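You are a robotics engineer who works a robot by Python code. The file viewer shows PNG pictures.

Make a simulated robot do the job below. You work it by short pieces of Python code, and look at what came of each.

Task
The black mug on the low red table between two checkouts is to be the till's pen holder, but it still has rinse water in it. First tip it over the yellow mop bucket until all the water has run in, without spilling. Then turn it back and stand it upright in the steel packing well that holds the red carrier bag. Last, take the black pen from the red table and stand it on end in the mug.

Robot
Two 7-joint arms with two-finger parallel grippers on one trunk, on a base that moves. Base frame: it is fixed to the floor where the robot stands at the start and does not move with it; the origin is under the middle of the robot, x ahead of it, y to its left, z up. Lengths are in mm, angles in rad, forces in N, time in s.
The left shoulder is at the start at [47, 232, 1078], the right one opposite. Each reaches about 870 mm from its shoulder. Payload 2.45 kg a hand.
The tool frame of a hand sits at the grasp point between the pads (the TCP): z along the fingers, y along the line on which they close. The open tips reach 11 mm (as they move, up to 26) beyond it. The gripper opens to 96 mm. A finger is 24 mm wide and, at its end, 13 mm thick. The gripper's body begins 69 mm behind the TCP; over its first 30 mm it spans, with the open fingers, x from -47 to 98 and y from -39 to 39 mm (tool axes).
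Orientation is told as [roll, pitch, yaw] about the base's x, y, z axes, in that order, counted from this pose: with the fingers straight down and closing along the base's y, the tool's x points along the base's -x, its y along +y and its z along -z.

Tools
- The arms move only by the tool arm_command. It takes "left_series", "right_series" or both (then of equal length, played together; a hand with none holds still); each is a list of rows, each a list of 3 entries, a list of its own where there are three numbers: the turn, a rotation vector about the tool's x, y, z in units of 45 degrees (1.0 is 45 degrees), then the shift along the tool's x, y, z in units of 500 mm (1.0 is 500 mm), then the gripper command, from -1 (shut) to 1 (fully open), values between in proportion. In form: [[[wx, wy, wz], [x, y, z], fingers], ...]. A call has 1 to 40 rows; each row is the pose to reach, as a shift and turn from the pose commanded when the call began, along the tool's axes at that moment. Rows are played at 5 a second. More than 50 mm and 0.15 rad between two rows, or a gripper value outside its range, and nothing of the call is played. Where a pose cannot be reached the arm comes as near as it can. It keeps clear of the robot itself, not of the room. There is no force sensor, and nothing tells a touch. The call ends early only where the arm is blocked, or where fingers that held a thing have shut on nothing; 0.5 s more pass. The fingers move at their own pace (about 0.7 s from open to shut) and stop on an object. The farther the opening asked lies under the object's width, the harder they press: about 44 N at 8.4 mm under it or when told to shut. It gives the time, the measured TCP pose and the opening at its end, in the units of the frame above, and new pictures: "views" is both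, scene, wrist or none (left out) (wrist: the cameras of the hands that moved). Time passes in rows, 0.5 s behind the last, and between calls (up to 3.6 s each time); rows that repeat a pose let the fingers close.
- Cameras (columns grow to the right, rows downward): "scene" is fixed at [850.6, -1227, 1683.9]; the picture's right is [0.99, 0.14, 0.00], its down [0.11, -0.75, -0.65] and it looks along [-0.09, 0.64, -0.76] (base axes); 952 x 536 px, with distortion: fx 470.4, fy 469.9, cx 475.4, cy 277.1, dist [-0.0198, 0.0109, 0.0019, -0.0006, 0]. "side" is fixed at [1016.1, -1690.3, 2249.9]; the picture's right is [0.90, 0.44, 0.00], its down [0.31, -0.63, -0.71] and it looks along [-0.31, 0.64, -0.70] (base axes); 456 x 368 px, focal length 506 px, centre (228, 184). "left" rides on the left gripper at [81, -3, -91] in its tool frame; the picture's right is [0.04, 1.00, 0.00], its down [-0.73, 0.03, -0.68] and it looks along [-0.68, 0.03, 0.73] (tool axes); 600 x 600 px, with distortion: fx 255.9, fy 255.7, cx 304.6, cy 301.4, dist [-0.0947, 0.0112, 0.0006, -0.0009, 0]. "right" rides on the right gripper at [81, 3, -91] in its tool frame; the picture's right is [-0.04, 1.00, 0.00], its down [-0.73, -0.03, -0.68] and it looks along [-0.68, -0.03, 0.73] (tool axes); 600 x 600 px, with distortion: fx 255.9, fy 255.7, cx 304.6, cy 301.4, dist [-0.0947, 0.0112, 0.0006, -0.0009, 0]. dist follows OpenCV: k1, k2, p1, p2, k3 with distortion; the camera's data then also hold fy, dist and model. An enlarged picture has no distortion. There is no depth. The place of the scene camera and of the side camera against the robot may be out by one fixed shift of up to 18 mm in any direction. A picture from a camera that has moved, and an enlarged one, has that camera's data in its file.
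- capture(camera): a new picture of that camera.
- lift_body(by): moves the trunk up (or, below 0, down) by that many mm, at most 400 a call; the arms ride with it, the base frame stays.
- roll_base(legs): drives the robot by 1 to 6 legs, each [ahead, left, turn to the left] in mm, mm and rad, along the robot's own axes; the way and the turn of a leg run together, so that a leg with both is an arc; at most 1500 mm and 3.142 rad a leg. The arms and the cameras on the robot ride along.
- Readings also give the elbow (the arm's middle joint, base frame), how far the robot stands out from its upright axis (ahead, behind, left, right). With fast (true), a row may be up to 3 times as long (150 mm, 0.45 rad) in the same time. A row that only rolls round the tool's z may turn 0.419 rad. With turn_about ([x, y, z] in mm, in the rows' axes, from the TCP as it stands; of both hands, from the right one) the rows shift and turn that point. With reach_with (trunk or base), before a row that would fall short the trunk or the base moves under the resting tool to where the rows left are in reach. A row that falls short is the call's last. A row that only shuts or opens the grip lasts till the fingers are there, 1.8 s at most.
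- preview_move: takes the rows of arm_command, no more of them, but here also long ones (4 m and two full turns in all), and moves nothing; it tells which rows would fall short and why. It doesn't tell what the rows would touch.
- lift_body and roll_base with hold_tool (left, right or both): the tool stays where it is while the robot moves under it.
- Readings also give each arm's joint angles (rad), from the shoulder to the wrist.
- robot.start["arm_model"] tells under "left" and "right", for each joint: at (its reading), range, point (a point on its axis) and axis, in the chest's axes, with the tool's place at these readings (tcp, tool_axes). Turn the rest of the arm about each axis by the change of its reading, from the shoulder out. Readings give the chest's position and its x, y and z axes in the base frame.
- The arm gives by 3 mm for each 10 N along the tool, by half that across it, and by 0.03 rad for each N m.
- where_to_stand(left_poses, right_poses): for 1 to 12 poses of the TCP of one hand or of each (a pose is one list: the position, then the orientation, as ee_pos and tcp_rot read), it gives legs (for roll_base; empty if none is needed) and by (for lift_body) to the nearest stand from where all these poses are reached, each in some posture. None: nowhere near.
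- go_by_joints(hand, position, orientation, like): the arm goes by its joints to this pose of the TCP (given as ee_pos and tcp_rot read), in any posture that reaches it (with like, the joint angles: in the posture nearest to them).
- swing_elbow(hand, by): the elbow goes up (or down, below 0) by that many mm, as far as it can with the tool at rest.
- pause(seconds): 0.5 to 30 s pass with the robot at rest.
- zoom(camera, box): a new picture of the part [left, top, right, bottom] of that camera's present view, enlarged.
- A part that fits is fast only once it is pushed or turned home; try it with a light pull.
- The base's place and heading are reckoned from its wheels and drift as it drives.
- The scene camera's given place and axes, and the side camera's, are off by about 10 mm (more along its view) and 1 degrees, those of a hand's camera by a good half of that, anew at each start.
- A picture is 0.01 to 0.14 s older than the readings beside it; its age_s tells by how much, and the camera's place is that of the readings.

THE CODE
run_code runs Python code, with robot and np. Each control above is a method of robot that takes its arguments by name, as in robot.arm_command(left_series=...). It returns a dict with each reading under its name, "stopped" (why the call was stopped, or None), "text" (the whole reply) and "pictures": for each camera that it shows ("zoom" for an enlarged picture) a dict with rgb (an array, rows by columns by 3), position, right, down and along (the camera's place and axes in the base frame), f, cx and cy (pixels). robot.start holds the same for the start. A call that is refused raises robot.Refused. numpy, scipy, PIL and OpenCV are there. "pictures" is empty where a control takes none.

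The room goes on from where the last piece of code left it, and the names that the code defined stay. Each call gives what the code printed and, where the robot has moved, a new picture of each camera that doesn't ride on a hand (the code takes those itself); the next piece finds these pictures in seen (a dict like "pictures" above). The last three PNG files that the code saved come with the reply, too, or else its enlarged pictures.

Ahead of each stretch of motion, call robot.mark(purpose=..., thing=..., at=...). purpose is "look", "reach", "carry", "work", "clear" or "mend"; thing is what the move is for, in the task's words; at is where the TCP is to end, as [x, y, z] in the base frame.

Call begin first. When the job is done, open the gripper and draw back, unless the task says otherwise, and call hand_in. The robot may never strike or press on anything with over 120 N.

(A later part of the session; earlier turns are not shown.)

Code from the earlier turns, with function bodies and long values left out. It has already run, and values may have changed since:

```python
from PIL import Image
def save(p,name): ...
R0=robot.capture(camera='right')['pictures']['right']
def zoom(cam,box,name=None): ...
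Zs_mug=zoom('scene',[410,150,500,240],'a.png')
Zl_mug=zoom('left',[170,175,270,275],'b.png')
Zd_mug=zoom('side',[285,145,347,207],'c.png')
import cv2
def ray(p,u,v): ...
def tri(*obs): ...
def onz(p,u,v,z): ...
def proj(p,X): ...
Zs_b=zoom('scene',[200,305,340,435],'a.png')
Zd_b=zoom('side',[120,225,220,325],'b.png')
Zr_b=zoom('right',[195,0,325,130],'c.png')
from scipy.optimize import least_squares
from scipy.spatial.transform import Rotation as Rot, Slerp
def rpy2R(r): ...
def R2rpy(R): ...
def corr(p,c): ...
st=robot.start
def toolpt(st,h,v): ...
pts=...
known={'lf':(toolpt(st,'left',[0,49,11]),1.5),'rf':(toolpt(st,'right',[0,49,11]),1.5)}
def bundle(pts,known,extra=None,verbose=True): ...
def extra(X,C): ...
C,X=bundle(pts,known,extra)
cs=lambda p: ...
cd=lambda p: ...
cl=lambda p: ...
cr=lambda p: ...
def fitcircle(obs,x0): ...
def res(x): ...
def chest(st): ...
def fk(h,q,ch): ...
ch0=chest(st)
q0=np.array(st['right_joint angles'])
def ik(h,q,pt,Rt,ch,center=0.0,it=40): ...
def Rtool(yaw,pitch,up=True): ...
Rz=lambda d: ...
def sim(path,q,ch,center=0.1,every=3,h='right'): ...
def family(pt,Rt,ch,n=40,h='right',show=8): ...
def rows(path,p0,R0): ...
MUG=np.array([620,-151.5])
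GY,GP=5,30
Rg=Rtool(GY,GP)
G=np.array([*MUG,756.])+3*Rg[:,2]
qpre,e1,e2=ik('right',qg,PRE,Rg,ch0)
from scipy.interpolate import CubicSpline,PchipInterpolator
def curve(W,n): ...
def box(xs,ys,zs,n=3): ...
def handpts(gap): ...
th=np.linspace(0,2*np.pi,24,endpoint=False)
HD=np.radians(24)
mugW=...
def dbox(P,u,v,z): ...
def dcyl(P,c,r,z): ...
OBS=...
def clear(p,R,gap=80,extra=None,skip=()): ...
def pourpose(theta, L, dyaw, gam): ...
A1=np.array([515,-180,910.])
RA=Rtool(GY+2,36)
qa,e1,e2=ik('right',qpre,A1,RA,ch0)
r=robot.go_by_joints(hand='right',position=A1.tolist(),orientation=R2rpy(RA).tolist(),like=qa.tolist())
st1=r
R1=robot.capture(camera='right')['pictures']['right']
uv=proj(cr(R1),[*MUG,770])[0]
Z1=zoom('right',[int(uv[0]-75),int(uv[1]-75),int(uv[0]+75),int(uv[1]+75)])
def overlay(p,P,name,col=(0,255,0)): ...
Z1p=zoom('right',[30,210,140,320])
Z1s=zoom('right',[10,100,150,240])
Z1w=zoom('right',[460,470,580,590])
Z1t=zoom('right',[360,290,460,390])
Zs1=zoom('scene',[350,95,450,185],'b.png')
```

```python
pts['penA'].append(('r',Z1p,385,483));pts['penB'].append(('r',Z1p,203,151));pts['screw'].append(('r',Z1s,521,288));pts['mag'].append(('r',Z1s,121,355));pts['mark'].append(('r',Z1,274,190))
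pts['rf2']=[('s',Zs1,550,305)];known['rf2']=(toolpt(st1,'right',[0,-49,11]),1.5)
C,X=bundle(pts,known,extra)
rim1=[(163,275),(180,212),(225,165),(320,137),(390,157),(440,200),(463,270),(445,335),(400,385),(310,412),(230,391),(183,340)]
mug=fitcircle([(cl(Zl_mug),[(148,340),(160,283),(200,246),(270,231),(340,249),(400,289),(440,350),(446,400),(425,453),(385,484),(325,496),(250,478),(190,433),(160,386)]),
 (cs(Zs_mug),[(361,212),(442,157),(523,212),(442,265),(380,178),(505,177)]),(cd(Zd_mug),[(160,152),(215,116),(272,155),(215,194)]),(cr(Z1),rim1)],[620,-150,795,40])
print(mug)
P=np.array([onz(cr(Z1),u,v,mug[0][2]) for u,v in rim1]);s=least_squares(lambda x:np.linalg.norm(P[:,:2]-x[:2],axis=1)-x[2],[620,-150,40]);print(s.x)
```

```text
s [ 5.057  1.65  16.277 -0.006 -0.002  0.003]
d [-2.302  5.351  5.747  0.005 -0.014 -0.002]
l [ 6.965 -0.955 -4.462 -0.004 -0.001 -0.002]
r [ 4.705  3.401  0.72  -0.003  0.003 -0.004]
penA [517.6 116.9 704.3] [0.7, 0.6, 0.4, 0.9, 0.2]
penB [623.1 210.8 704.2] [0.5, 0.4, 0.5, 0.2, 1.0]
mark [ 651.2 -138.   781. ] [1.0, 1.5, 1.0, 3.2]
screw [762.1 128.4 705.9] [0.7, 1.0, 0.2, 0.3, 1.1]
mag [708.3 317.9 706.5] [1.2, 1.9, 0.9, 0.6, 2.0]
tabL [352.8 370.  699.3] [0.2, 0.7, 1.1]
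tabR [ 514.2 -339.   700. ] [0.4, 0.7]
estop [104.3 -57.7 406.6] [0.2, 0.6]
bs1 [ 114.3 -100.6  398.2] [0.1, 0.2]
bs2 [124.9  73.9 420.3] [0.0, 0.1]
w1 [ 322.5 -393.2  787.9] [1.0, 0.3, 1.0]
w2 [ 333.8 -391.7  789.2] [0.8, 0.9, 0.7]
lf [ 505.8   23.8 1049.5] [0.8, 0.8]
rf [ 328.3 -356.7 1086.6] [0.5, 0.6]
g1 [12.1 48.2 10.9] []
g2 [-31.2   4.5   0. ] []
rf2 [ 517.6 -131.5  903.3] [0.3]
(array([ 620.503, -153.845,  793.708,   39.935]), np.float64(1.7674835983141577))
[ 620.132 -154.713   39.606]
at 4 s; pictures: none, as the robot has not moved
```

```python
MUG=np.array([620.3,-154.5]);ZT=699.
G=np.array([*MUG,757.])+3*Rg[:,2]
CMD={'right':[A1.copy(),RA.copy()],'left':[np.array(st['left_ee_pos'],float),rpy2R([0,0,0])]}
def ease(n,a=0.3):
    # trapezoid-like speed with smooth ramps
    t=np.linspace(0,1,400);v=np.minimum(1,np.minimum(t,1-t)/a);v=np.sin(v*np.pi/2)+1e-3;s=np.cumsum(v);s=(s-s[0])/(s[-1]-s[0])
    return np.interp(np.linspace(0,1,n+1)[1:],t,s)
def through(way,n,h='right',g0=None,a=0.3):
    # way: list of (p,R,g); starts at the commanded pose
    Pw=np.array([CMD[h][0]]+[np.array(w[0],float) for w in way]);Rw=Rot.from_matrix([CMD[h][1]]+[w[1] for w in way]);gw=[way[0][2] if g0 is None else g0]+[w[2] for w in way]
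    d=np.r_[0,np.cumsum(np.maximum(np.linalg.norm(np.diff(Pw,axis=0),axis=1),333*(Rw[:-1].inv()*Rw[1:]).magnitude())+1e-6)];d/=d[-1]
    s=np.clip(ease(n,a),0,1)
    return list(zip(PchipInterpolator(d,Pw)(s),Slerp(d,Rw)(s).as_matrix(),np.interp(s,d,gw)))
def steps(path,h='right'):
    Pw=np.array([CMD[h][0]]+[w[0] for w in path]);Rw=Rot.from_matrix([CMD[h][1]]+[w[1] for w in path])
    return np.linalg.norm(np.diff(Pw,axis=0),axis=1).max().round(1),(Rw[:-1].inv()*Rw[1:]).magnitude().max().round(3)
def preview(path,left=None):
    kw={'right_series':rows(path,*CMD['right'])}
    if left: kw['left_series']=rows(left,*CMD['left'])
    print(steps(path),robot.preview_move(**kw)['text'])
def report(r,h='right'):
    print('stopped',r['stopped'],'t',r['t'],'pos',r[h+'_ee_pos'],'dp',(np.array(r[h+'_ee_pos'])-CMD[h][0]).round(1),'dR',Rot.from_matrix(rpy2R(r[h+'_tcp_rot'])@CMD[h][1].T).as_rotvec().round(3),'gap',r[h+'_finger_gap'])
    print('q',r[h+'_joint angles'],'elbow',r[h+'_elbow'],'chest',r['chest position'],r['chest axes'][0],r['robot x, y, heading'],r['trunk travel left (down, up)'])
def move(path,left=None,**kw):
    global last
    kw['right_series']=rows(path,*CMD['right'])
    if left: kw['left_series']=rows(left,*CMD['left'])
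    r=robot.arm_command(**kw);last=r
    CMD['right']=[np.array(path[-1][0],float),path[-1][1].copy()]
    if left: CMD['left']=[np.array(left[-1][0],float),left[-1][1].copy()]
    report(r)
    ex=[l for l in r['text'].split('\n') if l.split(':')[0] not in st]
    if ex: print(ex)
    return r
path=through([(G-70*Rg[:,2]+[0,0,8],Rg,1),(G,Rg,1)],12)
print(np.array([p for p,_,_ in path]).round(1));preview(path)
robot.mark(purpose='reach',thing='black mug',at=G.tolist())
r=move(path,views='wrist');R2=r['pictures']['right'];save(R2,'a.png')
Zs2=zoom('scene',[380,120,510,240],'b.png')
```

```text
[[ 515.6 -179.   904.9]
 [ 518.  -176.2  891.1]
 [ 523.  -172.4  872. ]
 [ 530.5 -168.6  852. ]
 [ 539.6 -165.2  833.3]
 [ 549.9 -162.2  816.2]
 [ 560.9 -159.8  800.6]
 [ 573.8 -157.9  786.5]
 [ 590.1 -156.2  773.8]
 [ 606.6 -155.   763.7]
 [ 618.6 -154.4  757.5]
 [ 622.9 -154.3  755.5]]
(np.float64(21.7), np.float64(0.019)) every row is in reach
stopped None t 6.4 pos [621.7, -155.1, 757.1] dp [-1.2 -0.8  1.6] dR [0.001 0.001 0.002] gap 95.9
q [1.066, 0.719, -1.4, 1.826, 0.014, -1.023, -1.751] elbow [275.5, -436.2, 915.3] chest [32.4, -2.2, 1079.8] [0.9912, 0.0002, -0.1326] [0.1, -1.8, -0.002] [-248.0, 319.0]
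["right joints allow a turn about the tool's z of: [4.363, -2.094]"]
at 6 s; pictures: scene, side, a.png, b.png
```

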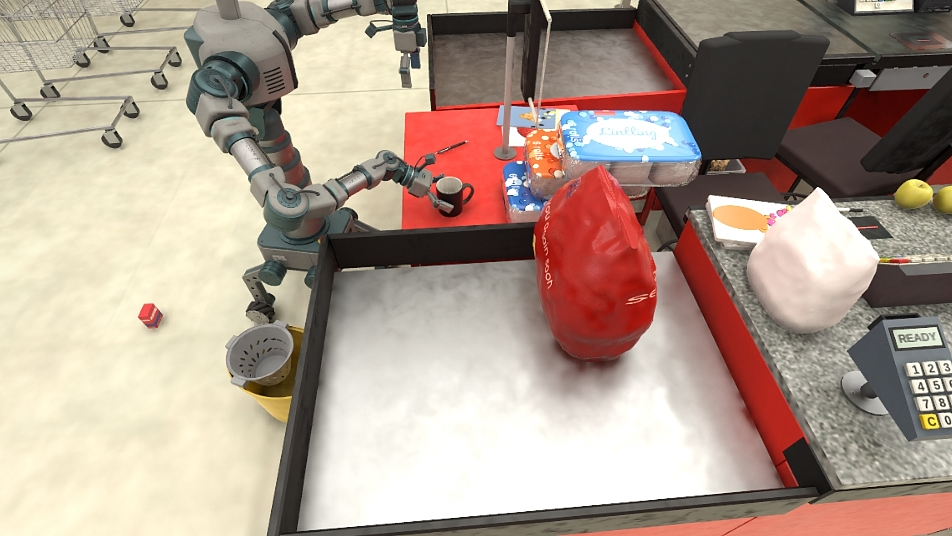

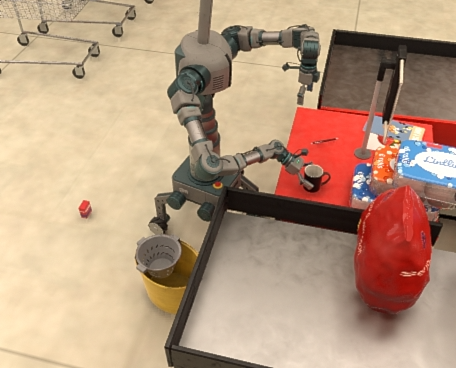

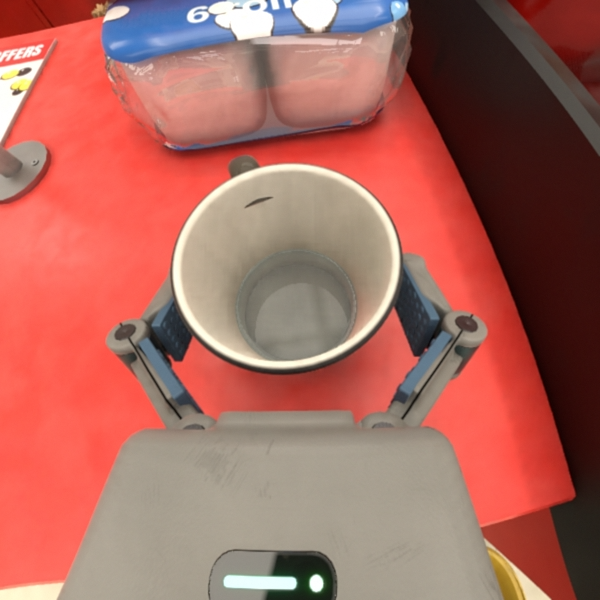

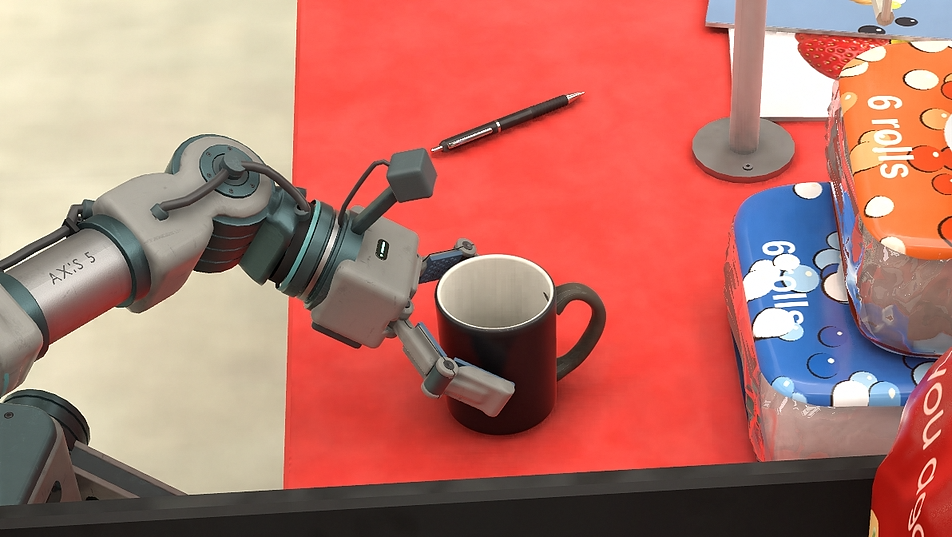

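```python
rim2=[(171,272),(185,220),(225,180),(293,163),(345,177),(385,208),(403,265),(393,305),(360,347),(283,374),(230,362),(188,328)]
P=np.array([onz(cr(R2),u,v,793) for u,v in rim2]);s=least_squares(lambda x:np.linalg.norm(P[:,:2]-x[:2],axis=1)-x[2],[620,-150,40]);print(s.x)
gcmd=lambda mm:2*mm/96-1
G2=G+[0,1.2,0]
r=move([(G2,Rg,gcmd(86)),(G2,Rg,gcmd(78)),(G2,Rg,gcmd(68)),(G2,Rg,-1)],views='wrist');R3=r['pictures']['right'];save(R3,'a.png');stG=r
Zs3=zoom('scene',[380,120,510,240],'b.png')
```

```text
[ 622.256 -154.908   39.642]
stopped None t 7.7 pos [622.2, -153.3, 757.3] dp [-0.7 -0.2  1.8] dR [0.002 0.002 0.005] gap 77.1
q [1.068, 0.714, -1.4, 1.822, 0.016, -1.025, -1.752] elbow [274.1, -434.6, 918.3] chest [32.2, -2.2, 1079.9] [0.9912, 0.0002, -0.1323] [0.1, -1.8, -0.002] [-248.0, 319.0]
["right joints allow a turn about the tool's z of: [4.363, -2.094]"]
at 8 s; pictures: scene, side, a.png, b.png
```

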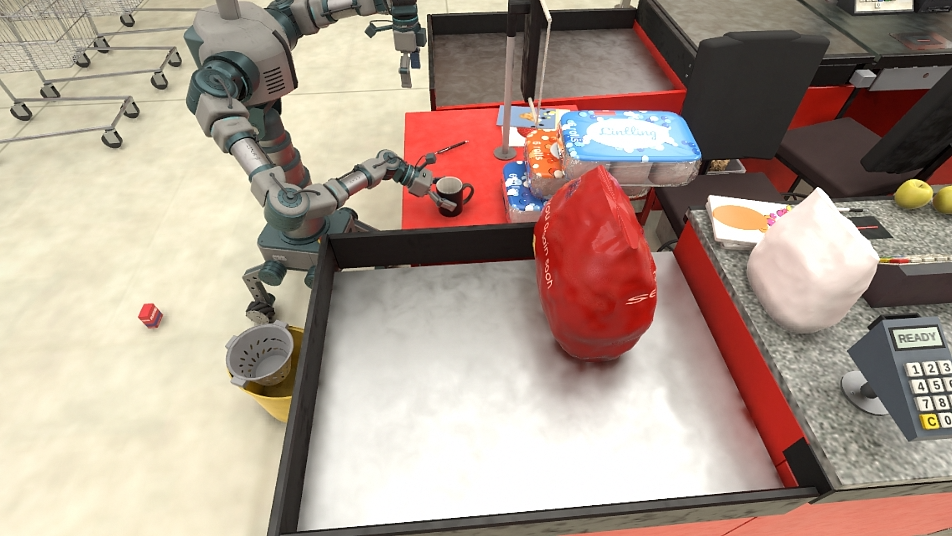

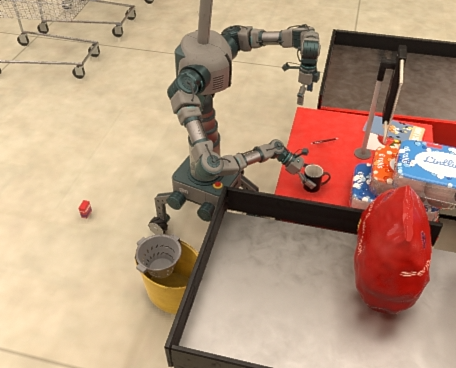

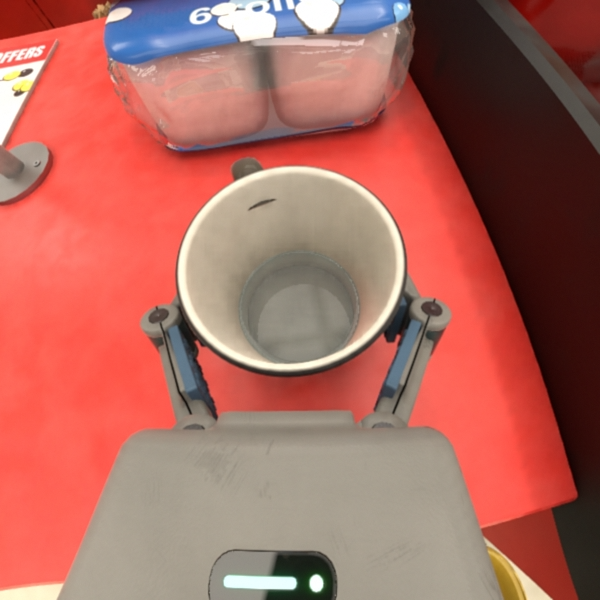

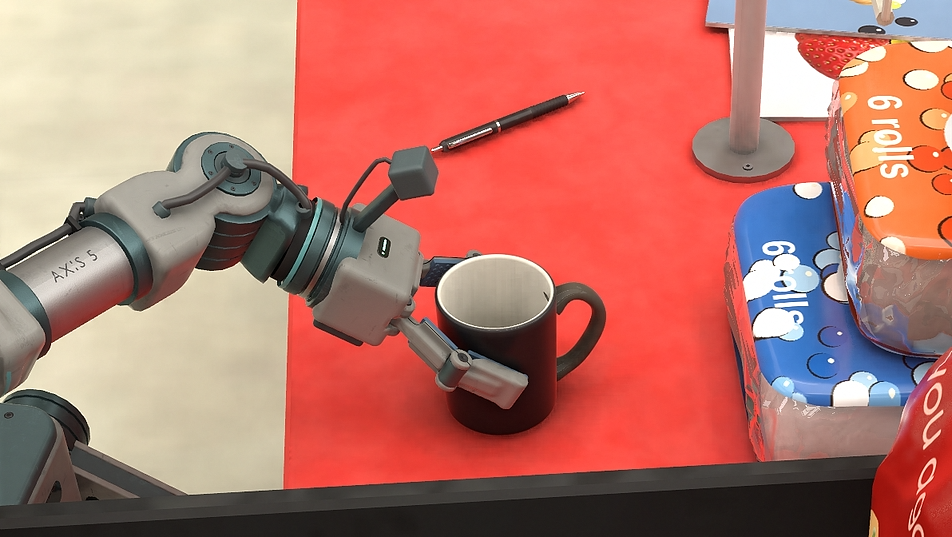

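```python
Gm=np.array(stG['right_ee_pos']);MUG=np.array([621.3,-154.3])
mugW=np.vstack([np.c_[MUG[0]+40*np.cos(th),MUG[1]+40*np.sin(th),np.full(24,z)] for z in (699,746,794)]+[[[MUG[0]+r_*np.cos(HD),MUG[1]+r_*np.sin(HD),z] for r_,z in((62,785),(75,765),(68,735),(50,715))]])
mugT=(mugW-Gm)@Rg;rimT=(np.array([*MUG,794])-Gm)@Rg;botT=(np.array([*MUG,699])-Gm)@Rg
def pourpose(theta,L,dyaw,gam):
    R0=Rtool(dyaw+gam,GP);d=np.array([np.cos(np.radians(dyaw)),np.sin(np.radians(dyaw)),0])
    lipT=rimT+R0.T@d*39
    R=Rot.from_rotvec(np.cross([0,0,1],d)*np.radians(theta)).as_matrix()@R0
    return np.array(L)-R@lipT,R
way=[([619,-154,800],Rg,-1),([600,-205,868],Rtool(-2,GP),-1),([555,-330,892],Rtool(-13,GP),-1),([440,-520,893],Rtool(-31,GP),-1),([280,-612,888],Rtool(-44,GP),-1),([205,-615,835],Rtool(-48,GP),-1),([187,-560,720],Rtool(-48,GP),-1),([186,-462,570],Rtool(-48,GP),-1)]
path=through(way,38,a=0.25)
o=sim([(a,b) for a,b,c in path],np.array(last['right_joint angles']),chest(last),every=0)
for (p,R,g),(q,P) in list(zip(path,o))[::2]: print(p.round(),q.round(2),P[3].round(),clear(p,R,80,mugT)[0])
preview(path)
```

```text
[ 623. -153.  759.] [ 1.07  0.71 -1.4   1.81  0.02 -1.02 -1.75] [ 276. -433.  918.] (3, 'load', 'table')
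[ 621. -153.  782.] [ 1.1   0.73 -1.39  1.86  0.07 -1.05 -1.78] [ 279. -438.  929.] (26, 'load', 'table')
[ 615. -161.  822.] [ 1.16  0.76 -1.36  1.95  0.14 -1.15 -1.8 ] [ 281. -447.  945.] (66, 'load', 'table')
[ 601. -201.  866.] [ 1.21  0.87 -1.32  2.06  0.23 -1.25 -1.8 ] [ 267. -474.  970.] (84, 'load', 'railL')
[ 582. -258.  884.] [ 1.21  1.01 -1.29  2.15  0.27 -1.28 -1.77] [ 235. -506.  988.] (47, 'load', 'railL')
[ 557. -326.  892.] [ 1.18  1.18 -1.26  2.22  0.29 -1.26 -1.73] [ 188. -539. 1010.] (44, 'load', 'railL')
[ 527. -389.  893.] [ 1.13  1.36 -1.24  2.26  0.29 -1.22 -1.66] [ 138. -561. 1034.] (44, 'load', 'railL')
[ 493. -452.  893.] [ 1.08  1.54 -1.23  2.29  0.29 -1.14 -1.59] [  86. -574. 1065.] (57, 'load', 'railL')
[ 453. -507.  893.] [ 1.02  1.71 -1.24  2.31  0.26 -1.07 -1.48] [  39. -575. 1099.] (62, 'load', 'railN')
[ 403. -552.  893.] [ 0.97  1.89 -1.3   2.35  0.2  -0.99 -1.35] [  -5. -567. 1138.] (44, 'load', 'railN')
[ 340. -593.  891.] [ 0.95  2.07 -1.41  2.38  0.09 -0.89 -1.19] [ -50. -547. 1177.] (43, 'load', 'railN')
[ 278. -612.  888.] [ 0.96  2.22 -1.56  2.43 -0.05 -0.86 -1.05] [ -86. -524. 1202.] (63, 'load', 'railN')
[ 214. -615.  850.] [ 1.01  2.26 -1.84  2.44 -0.33 -0.89 -0.87] [-108. -515. 1198.] (107, 'load', 'railN')
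[ 195. -603.  795.] [ 1.03  2.12 -2.05  2.39 -0.52 -1.05 -0.73] [ -83. -538. 1166.] (111, 'fing', 'railN')
[ 187. -565.  730.] [ 1.    1.84 -2.24  2.33 -0.61 -1.34 -0.59] [ -15. -569. 1108.] (109, 'fing', 'railN')
[ 186. -532.  672.] [ 0.86  1.54 -2.25  2.23 -0.57 -1.57 -0.46] [  56. -574. 1041.] (103, 'fing', 'railN')
[ 186. -501.  624.] [ 0.68  1.33 -2.13  2.12 -0.52 -1.68 -0.4 ] [  89. -559.  981.] (98, 'fing', 'railN')
[ 186. -477.  590.] [ 0.53  1.21 -1.99  2.02 -0.51 -1.72 -0.41] [  94. -543.  940.] (104, 'fing', 'railL')
[ 186. -464.  572.] [ 0.42  1.16 -1.87  1.97 -0.52 -1.72 -0.44] [  87. -534.  919.] (108, 'fing', 'railL')
(np.float64(38.6), np.float64(0.049)) every row is in reach
at 8 s; pictures: scene, side
```

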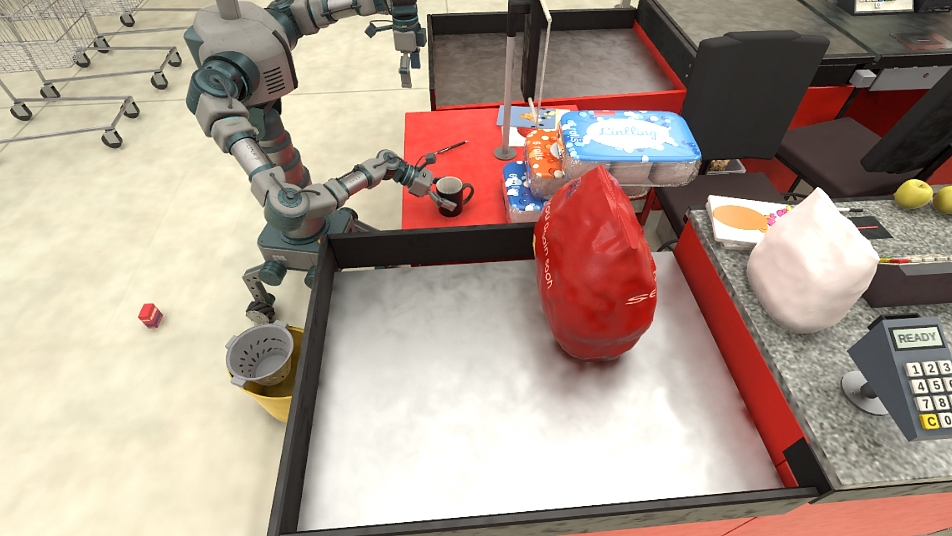

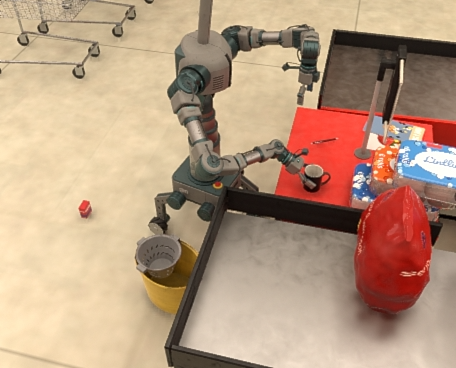

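```python
robot.mark(purpose='carry',thing='black mug',at=[186,-462,400])
r=move(path,views='wrist');R4=r['pictures']['right'];save(R4,'a.png')
Zs4=zoom('scene',[170,200,370,430],'b.png');Zd4=zoom('side',[110,160,260,320],'c.png')
```

```text
stopped None t 15.6 pos [188.4, -462.5, 569.6] dp [ 2.4 -0.5 -0.4] dR [-0.001 -0.001  0.   ] gap 77.1
q [0.564, 1.126, -2.051, 1.977, -0.468, -1.773, -0.382] elbow [107.5, -534.1, 916.6] chest [31.1, -3.4, 1079.9] [0.9913, 0.0004, -0.1313] [0.1, -1.8, -0.002] [-248.0, 319.0]
["right joints allow a turn about the tool's z of: [3.665, -2.793]"]
at 16 s; pictures: scene, side, a.png, b.png, c.png
```

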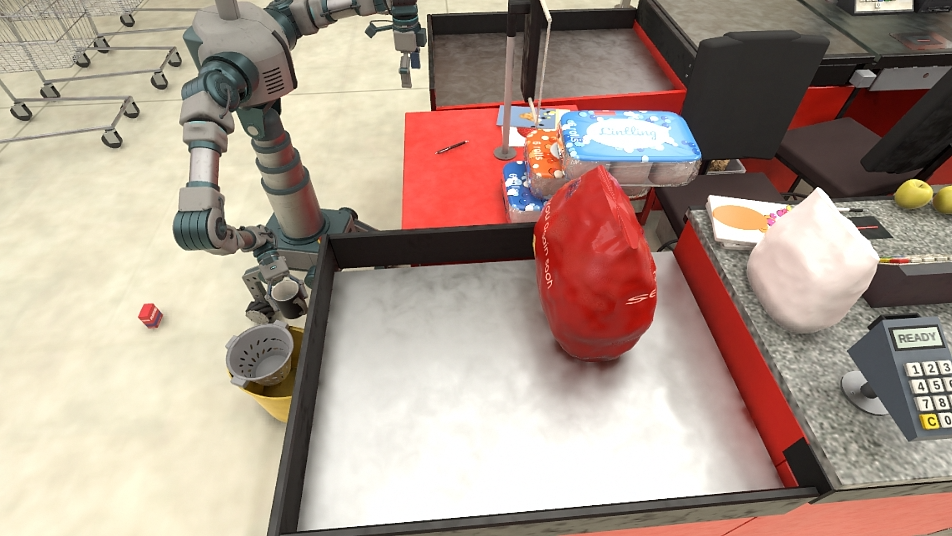

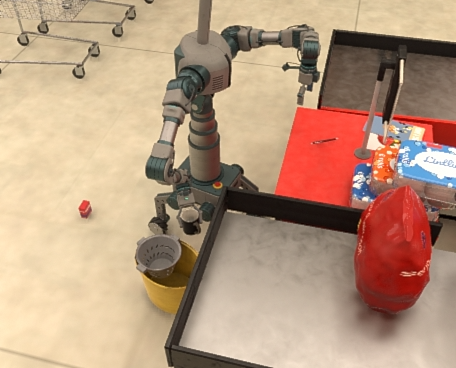

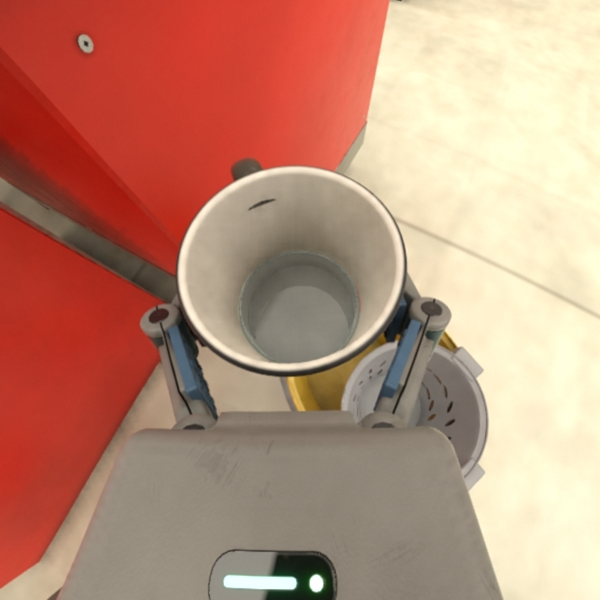

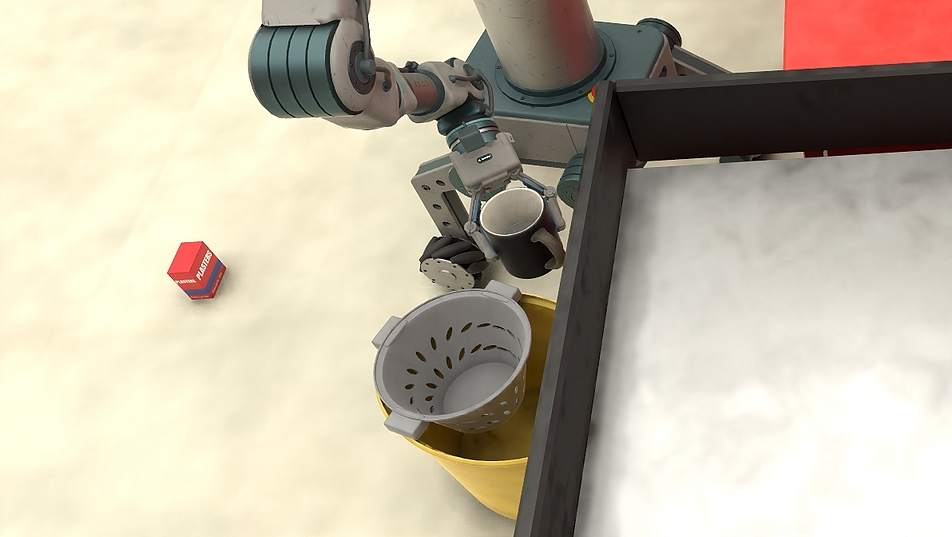

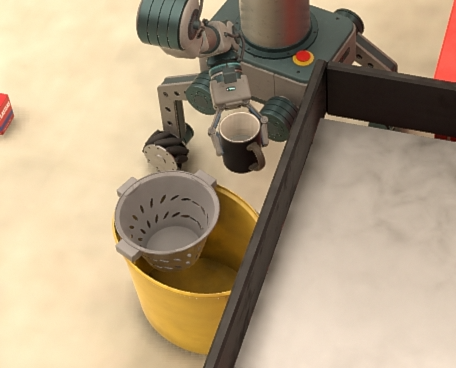

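```python
Z4=zoom('right',[270,300,500,530]);st4=last
def ell(x,n=60):
    t=np.linspace(0,2*np.pi,n,endpoint=False);cx,cy,z,a,b,h=x
    return np.c_[cx+a*np.cos(t)*np.cos(h)-b*np.sin(t)*np.sin(h),cy+a*np.cos(t)*np.sin(h)+b*np.sin(t)*np.cos(h),np.full(n,z)]
BK=[68.1,-505.9,259,188,139,-.19];WR=[5.6,-495.3,289,111,111,0]
overlay(cr(Z4),np.vstack([ell(BK),ell(WR)]),'a.png')
overlay(cr(Zr_b),np.vstack([ell(BK),ell(WR)]),'b.png')
```

```text
at 16 s; pictures: a.png, b.png
```

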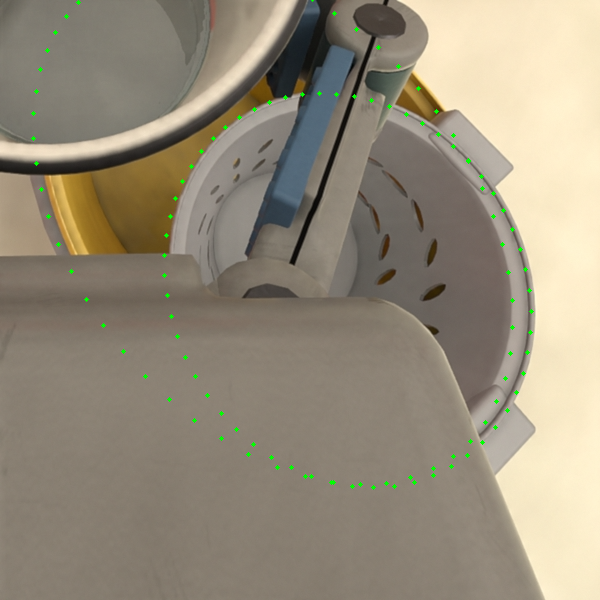

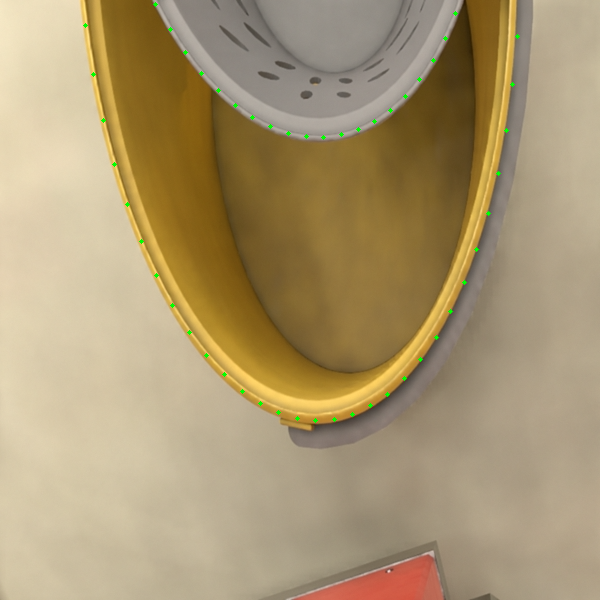

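```python
bobs=[(cr(Zr_b),[(82,0),(95,100),(125,210),(165,300),(220,375),(280,417),(320,424),(370,408),(430,345),(475,250),(505,140),(517,20)]),
(cs(Zs_b),[(299,268),(345,338),(400,372),(460,388),(520,391),(565,386),(560,86),(612,100)]),
(cd(Zd_b),[(99,125),(135,190),(180,222),(230,235),(283,233),(270,55),(305,78),(332,105)]),(cr(Z4),[(44,178),(53,220),(66,254),(417,70),(445,108)])]
s=least_squares(res,BK);print(s.x,np.abs(s.fun).max());BK=s.x
wr=fitcircle([(cr(Zr_b),[(153,0),(195,72),(250,122),(320,141),(385,118),(435,62),(462,0)]),(cs(Zs_b),[(293,230),(310,280),(390,311),(480,285),(550,225),(574,160),(550,103),(470,77),(390,97)]),(cd(Zd_b),[(102,105),(130,155),(175,168),(240,145),(270,90),(245,48),(195,34),(150,44)]),(cr(Z4),[(170,240),(185,175),(230,122),(290,96),(470,152),(520,240),(536,320),(522,388)])],[0,-500,300,100]);print(wr)
print('tab',tri((cr(Z4),514,166),(cs(Zs_b),312,315),(cd(Zd_b),104,154)))
robot.mark(purpose='carry',thing='black mug',at=[186,-462,410])
r=robot.lift_body(by=-160);print(r['text']);last=r
R5=robot.capture(camera='right')['pictures']['right'];save(R5,'a.png')
```

```text
[  70.045 -508.669  263.306  186.929  139.001   -0.189] 4.965842056092513
(array([   6.709, -497.144,  291.455,  110.96 ]), np.float64(3.299856806149947))
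tab (array([ -39.701, -619.425,  290.07 ]), [1.2, 0.9, 1.9])
t: 18.2
left_ee_pos: [504.3, -25.2, 901.3]
left_tcp_rot: [0.005, -0.002, 0.001]
left_finger_gap: 96.4
left_joint angles: [2.115, 0.154, -1.166, 1.545, -1.424, 2.0, -1.688]
left_elbow: [432.0, 254.1, 976.2]
right_ee_pos: [185.1, -460.7, 411.5]
right_tcp_rot: [-0.007, 1.043, 2.3]
right_finger_gap: 77.1
right_joint angles: [0.112, 1.173, -1.342, 2.002, -0.738, -1.686, -0.524]
right_elbow: [62.3, -535.7, 756.4]
trunk travel left (down, up): [-88.0, 479.0]
robot x, y, heading: [0.2, -1.8, -0.002]
stands out: [551.0, 312.0, 325.0, 612.0]
chest position: [85.1, -2.1, 918.1]
chest axes: [[0.9224, 0.0012, -0.3863], [0.0, 1.0, 0.0031], [0.3863, -0.0028, 0.9224]]
at 18 s; pictures: scene, side, a.png
```

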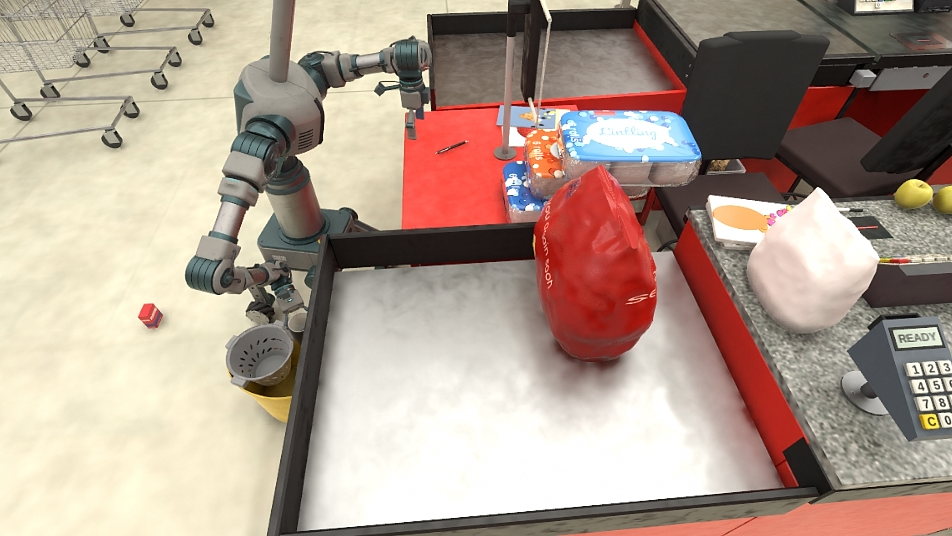

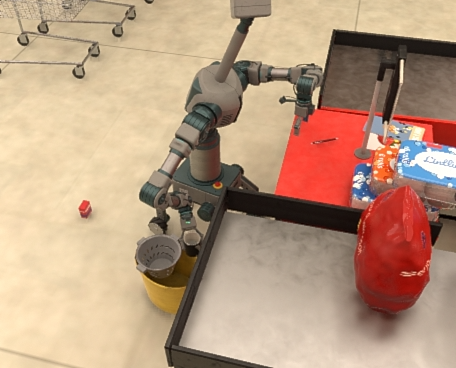

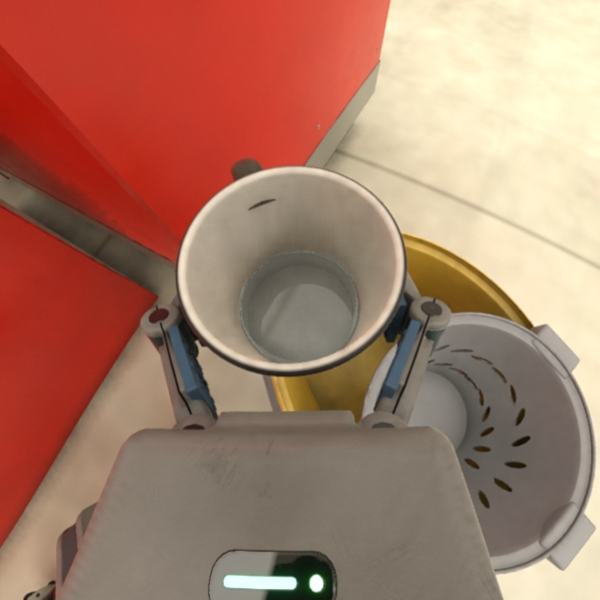

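```python
CMD['right']=[np.array([185.5,-461.5,410.5]),Rtool(-48.1,30.1)];CMD['left'][0]=CMD['left'][0]-[0,0,160]
OBS['wringer']=lambda P:dcyl(P,[6.7,-497],113,294)
DY,GAM=-96,48
d=np.array([np.cos(np.radians(DY)),np.sin(np.radians(DY)),0])
L0_=CMD['right'][0]+CMD['right'][1]@rimT+39*d;print(L0_)
ths=[2,7,14,22,30,38,45,51,56,60,63,66,68.5,71,73.5,76,78.5,81,83.5,86,88.5,91,94,98,103,109,114,118,120,120,120,120]
def lip(t):
    Ln=np.array([181,-503,322+95*max(0,np.cos(np.radians(t)))]);w=min(1,t/56)
    return Ln+(1-w)*(L0_-[181,-503,417])
path=[(*pourpose(t,lip(t),DY,GAM),-1) for t in ths]
o=sim([(a,b) for a,b,c in path],np.array(last['right_joint angles']),chest(last),every=0)
for t,(p,R,g),(q,P) in list(zip(ths,path,o))[::2]: print(t,p.round(),q.round(2),P[3].round(),clear(p,R,80,mugT))
preview(path)
overlay(cr(R5),np.vstack([ell(BK),ell([6.7,-497,291.5,111,111,0])]),'a.png')
```

```text
[ 180.126 -500.215  447.202]
2 [ 186. -460.  411.] [ 0.09  1.18 -1.32  2.   -0.74 -1.65 -0.5 ] [  61. -538.  760.] [(65, 'load', 'wringer'), (85, 'wrist', 'base')]
14 [ 187. -455.  411.] [ 0.04  1.27 -1.28  2.06 -0.75 -1.47 -0.34] [  64. -550.  787.] [(66, 'load', 'wringer'), (81, 'load', 'bucket')]
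30 [ 187. -450.  406.] [ 0.01  1.37 -1.26  2.07 -0.82 -1.22 -0.06] [  72. -562.  819.] [(68, 'load', 'wringer'), (73, 'load', 'bucket')]
45 [ 188. -449.  397.] [-0.02  1.43 -1.25  2.   -1.   -1.    0.29] [  78. -567.  838.] [(64, 'load', 'bucket'), (70, 'load', 'wringer')]
56 [ 188. -451.  387.] [-0.03  1.44 -1.24  1.9  -1.23 -0.87  0.63] [  79. -568.  841.] [(58, 'load', 'bucket'), (62, 'fing', 'wringer')]
63 [ 188. -453.  383.] [-0.04  1.44 -1.24  1.83 -1.41 -0.82  0.88] [  78. -568.  841.] [(58, 'load', 'bucket'), (60, 'fing', 'wringer')]
68.5 [ 187. -455.  380.] [-0.04  1.43 -1.24  1.76 -1.56 -0.81  1.08] [  77. -567.  837.] [(58, 'load', 'bucket'), (59, 'fing', 'wringer')]
73.5 [ 187. -457.  376.] [-0.03  1.41 -1.24  1.7  -1.71 -0.82  1.27] [  75. -566.  832.] [(57, 'fing', 'wringer'), (58, 'load', 'bucket')]
78.5 [ 187. -460.  372.] [-0.01  1.38 -1.25  1.62 -1.85 -0.84  1.46] [  73. -563.  824.] [(50, 'fing', 'wringer'), (58, 'fing', 'bucket')]
83.5 [ 187. -462.  367.] [ 0.01  1.35 -1.27  1.53 -1.97 -0.89  1.64] [  71. -560.  814.] [(43, 'fing', 'wringer'), (52, 'fing', 'bucket')]
88.5 [ 186. -466.  363.] [ 0.05  1.32 -1.3   1.44 -2.09 -0.95  1.8 ] [  69. -556.  802.] [(36, 'fing', 'wringer'), (47, 'fing', 'bucket')]
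94 [ 186. -469.  363.] [ 0.08  1.29 -1.34  1.35 -2.17 -1.03  1.96] [  69. -553.  793.] [(34, 'fing', 'wringer'), (48, 'fing', 'bucket')]
103 [ 185. -476.  368.] [ 0.13  1.24 -1.38  1.2  -2.28 -1.2   2.17] [  69. -546.  776.] [(36, 'fing', 'wringer'), (51, 'load', 'wringer')]
114 [ 184. -486.  373.] [ 0.18  1.14 -1.43  0.98 -2.35 -1.42  2.4 ] [  69. -531.  746.] [(37, 'fing', 'wringer'), (50, 'body', 'wringer')]
120 [ 184. -491.  374.] [ 0.22  1.07 -1.48  0.82 -2.35 -1.56  2.53] [  69. -518.  724.] [(38, 'fing', 'wringer'), (41, 'cam', 'bucket')]
120 [ 184. -491.  374.] [ 0.23  1.07 -1.52  0.82 -2.33 -1.57  2.52] [  72. -518.  724.] [(38, 'fing', 'wringer'), (41, 'cam', 'bucket')]
(np.float64(5.6), np.float64(0.14)) every row is in reach
at 18 s; pictures: scene, side, a.png
```

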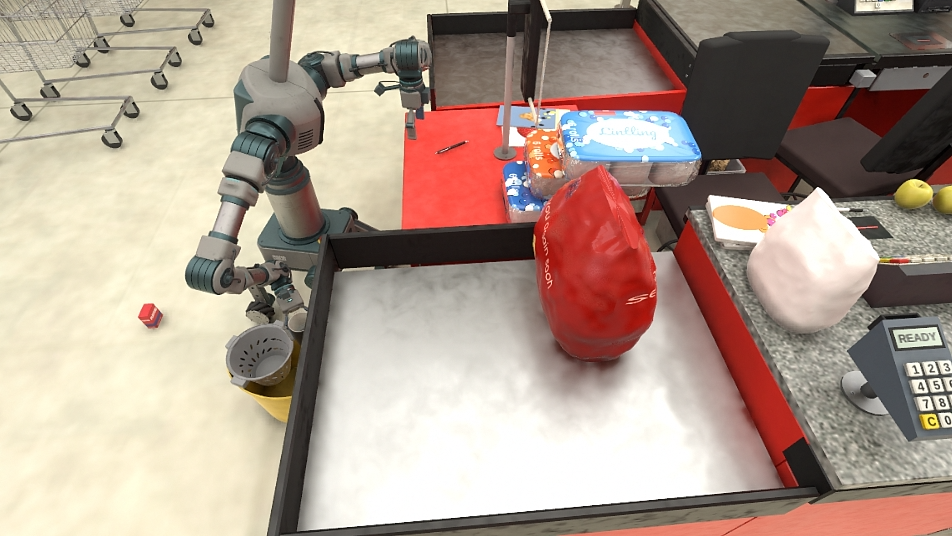

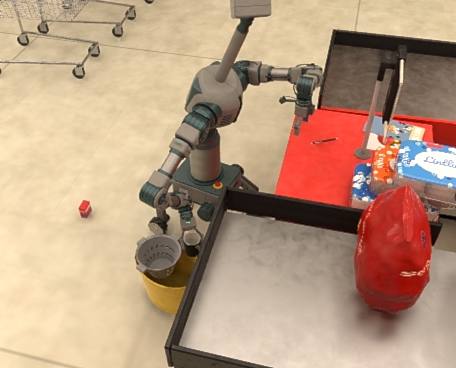

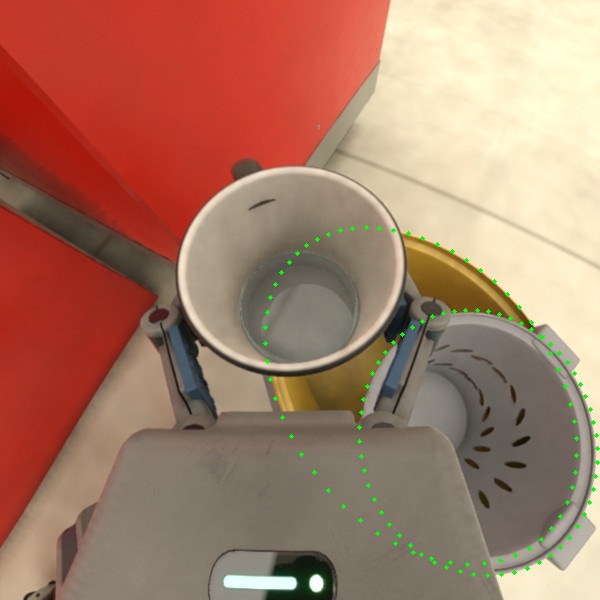

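```python
def lip(t):
    Ln=np.array([180,-510,322+95*max(0,np.cos(np.radians(t)))]);w=min(1,t/56)
    return Ln+(1-w)*(L0_-[180,-510,417])
path=[(*pourpose(t,lip(t),DY,GAM),-1) for t in ths]
UP=[CMD['right'][0].copy(),CMD['right'][1].copy()]
robot.mark(purpose='work',thing='black mug over the yellow mop bucket',at=path[-1][0].tolist())
r=move(path,views='wrist');R6=r['pictures']['right'];save(R6,'a.png')
Z6=zoom('right',[160,140,440,420],'b.png');Zd6=zoom('side',[120,200,230,320],'c.png')
```

```text
stopped None t 24.7 pos [182.8, -497.7, 373.2] dp [ 0.2  0.2 -0.9] dR [-0.005  0.003  0.006] gap 77.1
q [0.195, 1.082, -1.443, 0.829, -2.377, -1.559, 2.529] elbow [67.6, -520.6, 726.2] chest [85.8, -3.3, 918.9] [0.9222, 0.0014, -0.3868] [0.1, -1.8, -0.002] [-88.0, 479.0]
["right joints allow a turn about the tool's z of: [0.524, -5.585]"]
at 26 s; pictures: scene, side, a.png, b.png, c.png
```

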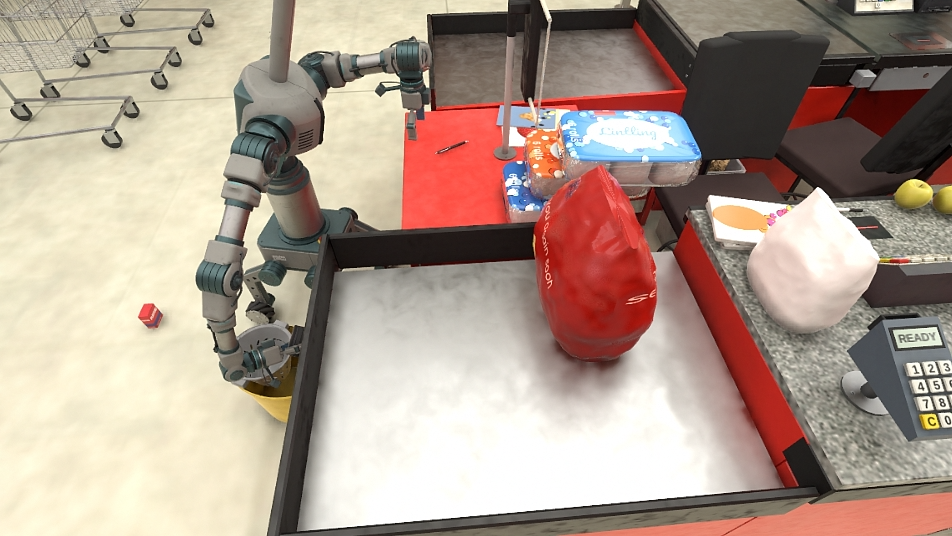

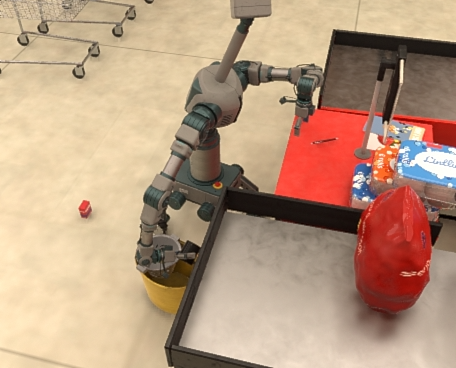

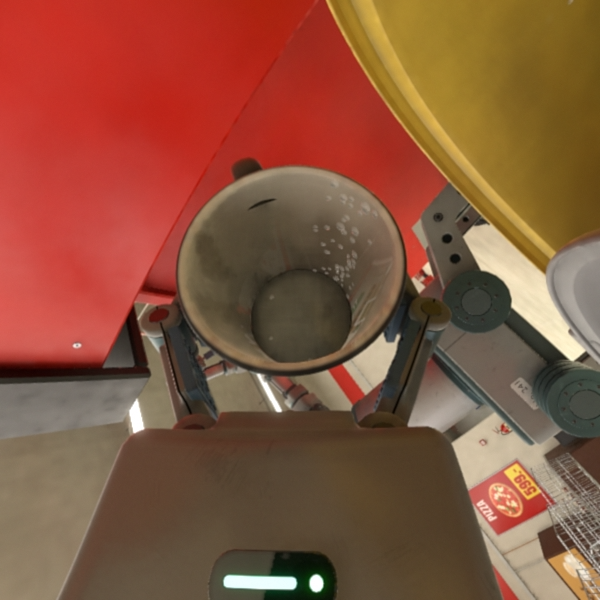

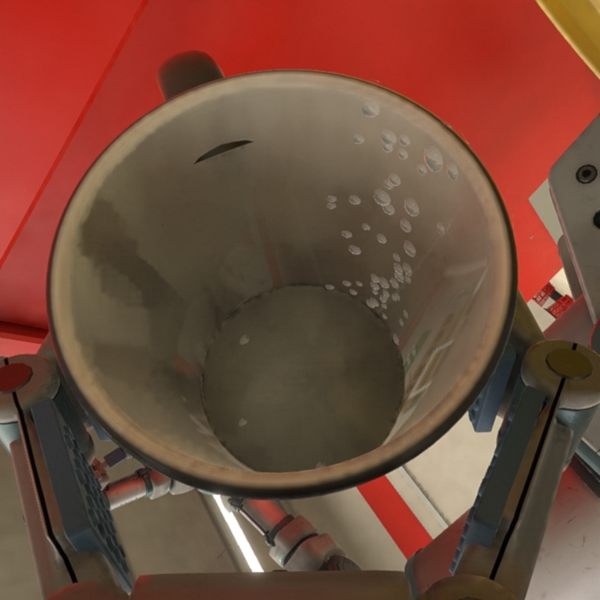

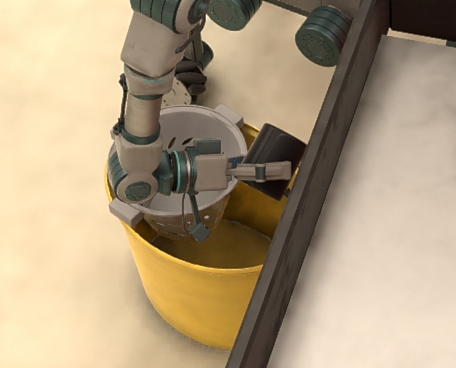

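```python
n=19;ss=ease(n,0.25);path=[]
for s_ in ss:
    t=120*(1-s_)
    L=np.array([180,-510-55*s_**2,322+200*s_**1.3])
    path.append((*pourpose(t,L,DY,GAM),-1))
print([clear(p,R,80,mugT)[0][0] for p,R,g in path],path[-1][0]);preview(path)
assert steps(path)[1]<0.149 and min(clear(p,R,80,mugT)[0][0] for p,R,g in path)>25
robot.mark(purpose='work',thing='black mug, turned back upright',at=path[-1][0].tolist())
r=move(path,views='wrist');R7=r['pictures']['right'];save(R7,'a.png')
if r['stopped'] is None:
    robot.mark(purpose='carry',thing='black mug',at=(path[-1][0]+[0,0,160]).tolist())
    r=robot.lift_body(by=160);print(r['text']);last=r
    CMD['right'][0]=CMD['right'][0]+[0,0,160];CMD['left'][0]=CMD['left'][0]+[0,0,160];report(r);report(r,'left')
    Zd7=zoom('side',[120,215,230,325],'c.png');Zs7=zoom('scene',[190,300,350,440],'b.png')
```

```text
[38, 40, 45, 52, 60, 68, 73, 78, 83, 88, 88, 91, 95, 101, 110, 120, 123, 124, 124] [ 185.417 -526.331  485.3  ]
(np.float64(12.6), np.float64(0.135)) every row is in reach
stopped None t 31.2 pos [186.3, -524.9, 484.3] dp [ 0.9  1.4 -1. ] dR [ 0.004 -0.001  0.001] gap 77.1
q [0.037, 1.478, -1.312, 2.178, -0.702, -1.641, -0.393] elbow [83.9, -571.7, 849.7] chest [85.9, -2.9, 918.8] [0.9221, 0.0013, -0.3869] [0.1, -1.8, -0.002] [-88.0, 479.0]
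["right joints allow a turn about the tool's z of: [3.316, -2.618]"]
t: 33.6
left_ee_pos: [507.1, -25.6, 1059.1]
left_tcp_rot: [0.006, 0.0, 0.001]
left_finger_gap: 96.4
left_joint angles: [1.89, 0.134, -1.264, 1.344, -1.457, 1.934, -1.881]
left_elbow: [380.1, 253.8, 1153.8]
right_ee_pos: [186.1, -525.6, 643.7]
right_tcp_rot: [0.001, 1.047, 2.307]
right_finger_gap: 77.1
right_joint angles: [-0.206, 1.457, -1.162, 2.161, -0.613, -1.555, -0.513]
right_elbow: [36.1, -571.5, 1010.1]
trunk travel left (down, up): [-248.0, 319.0]
robot x, y, heading: [0.0, -1.8, -0.002]
stands out: [554.0, 312.0, 319.0, 644.0]
chest position: [30.5, -3.0, 1078.5]
chest axes: [[0.9913, 0.0004, -0.1317], [0.0, 1.0, 0.0034], [0.1317, -0.0033, 0.9913]]
stopped None t 33.6 pos [186.1, -525.6, 643.7] dp [ 0.7  0.7 -1.6] dR [-0.     0.001  0.002] gap 77.1
q [-0.206, 1.457, -1.162, 2.161, -0.613, -1.555, -0.513] elbow [36.1, -571.5, 1010.1] chest [30.5, -3.0, 1078.5] [0.9913, 0.0004, -0.1317] [0.0, -1.8, -0.002] [-248.0, 319.0]
stopped None t 33.6 pos [507.1, -25.6, 1059.1] dp [ 2.2 -0.7 -2.6] dR [0.006 0.    0.001] gap 96.4
q [1.89, 0.134, -1.264, 1.344, -1.457, 1.934, -1.881] elbow [380.1, 253.8, 1153.8] chest [30.5, -3.0, 1078.5] [0.9913, 0.0004, -0.1317] [0.0, -1.8, -0.002] [-248.0, 319.0]
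at 34 s; pictures: scene, side, a.png, c.png, b.png
```

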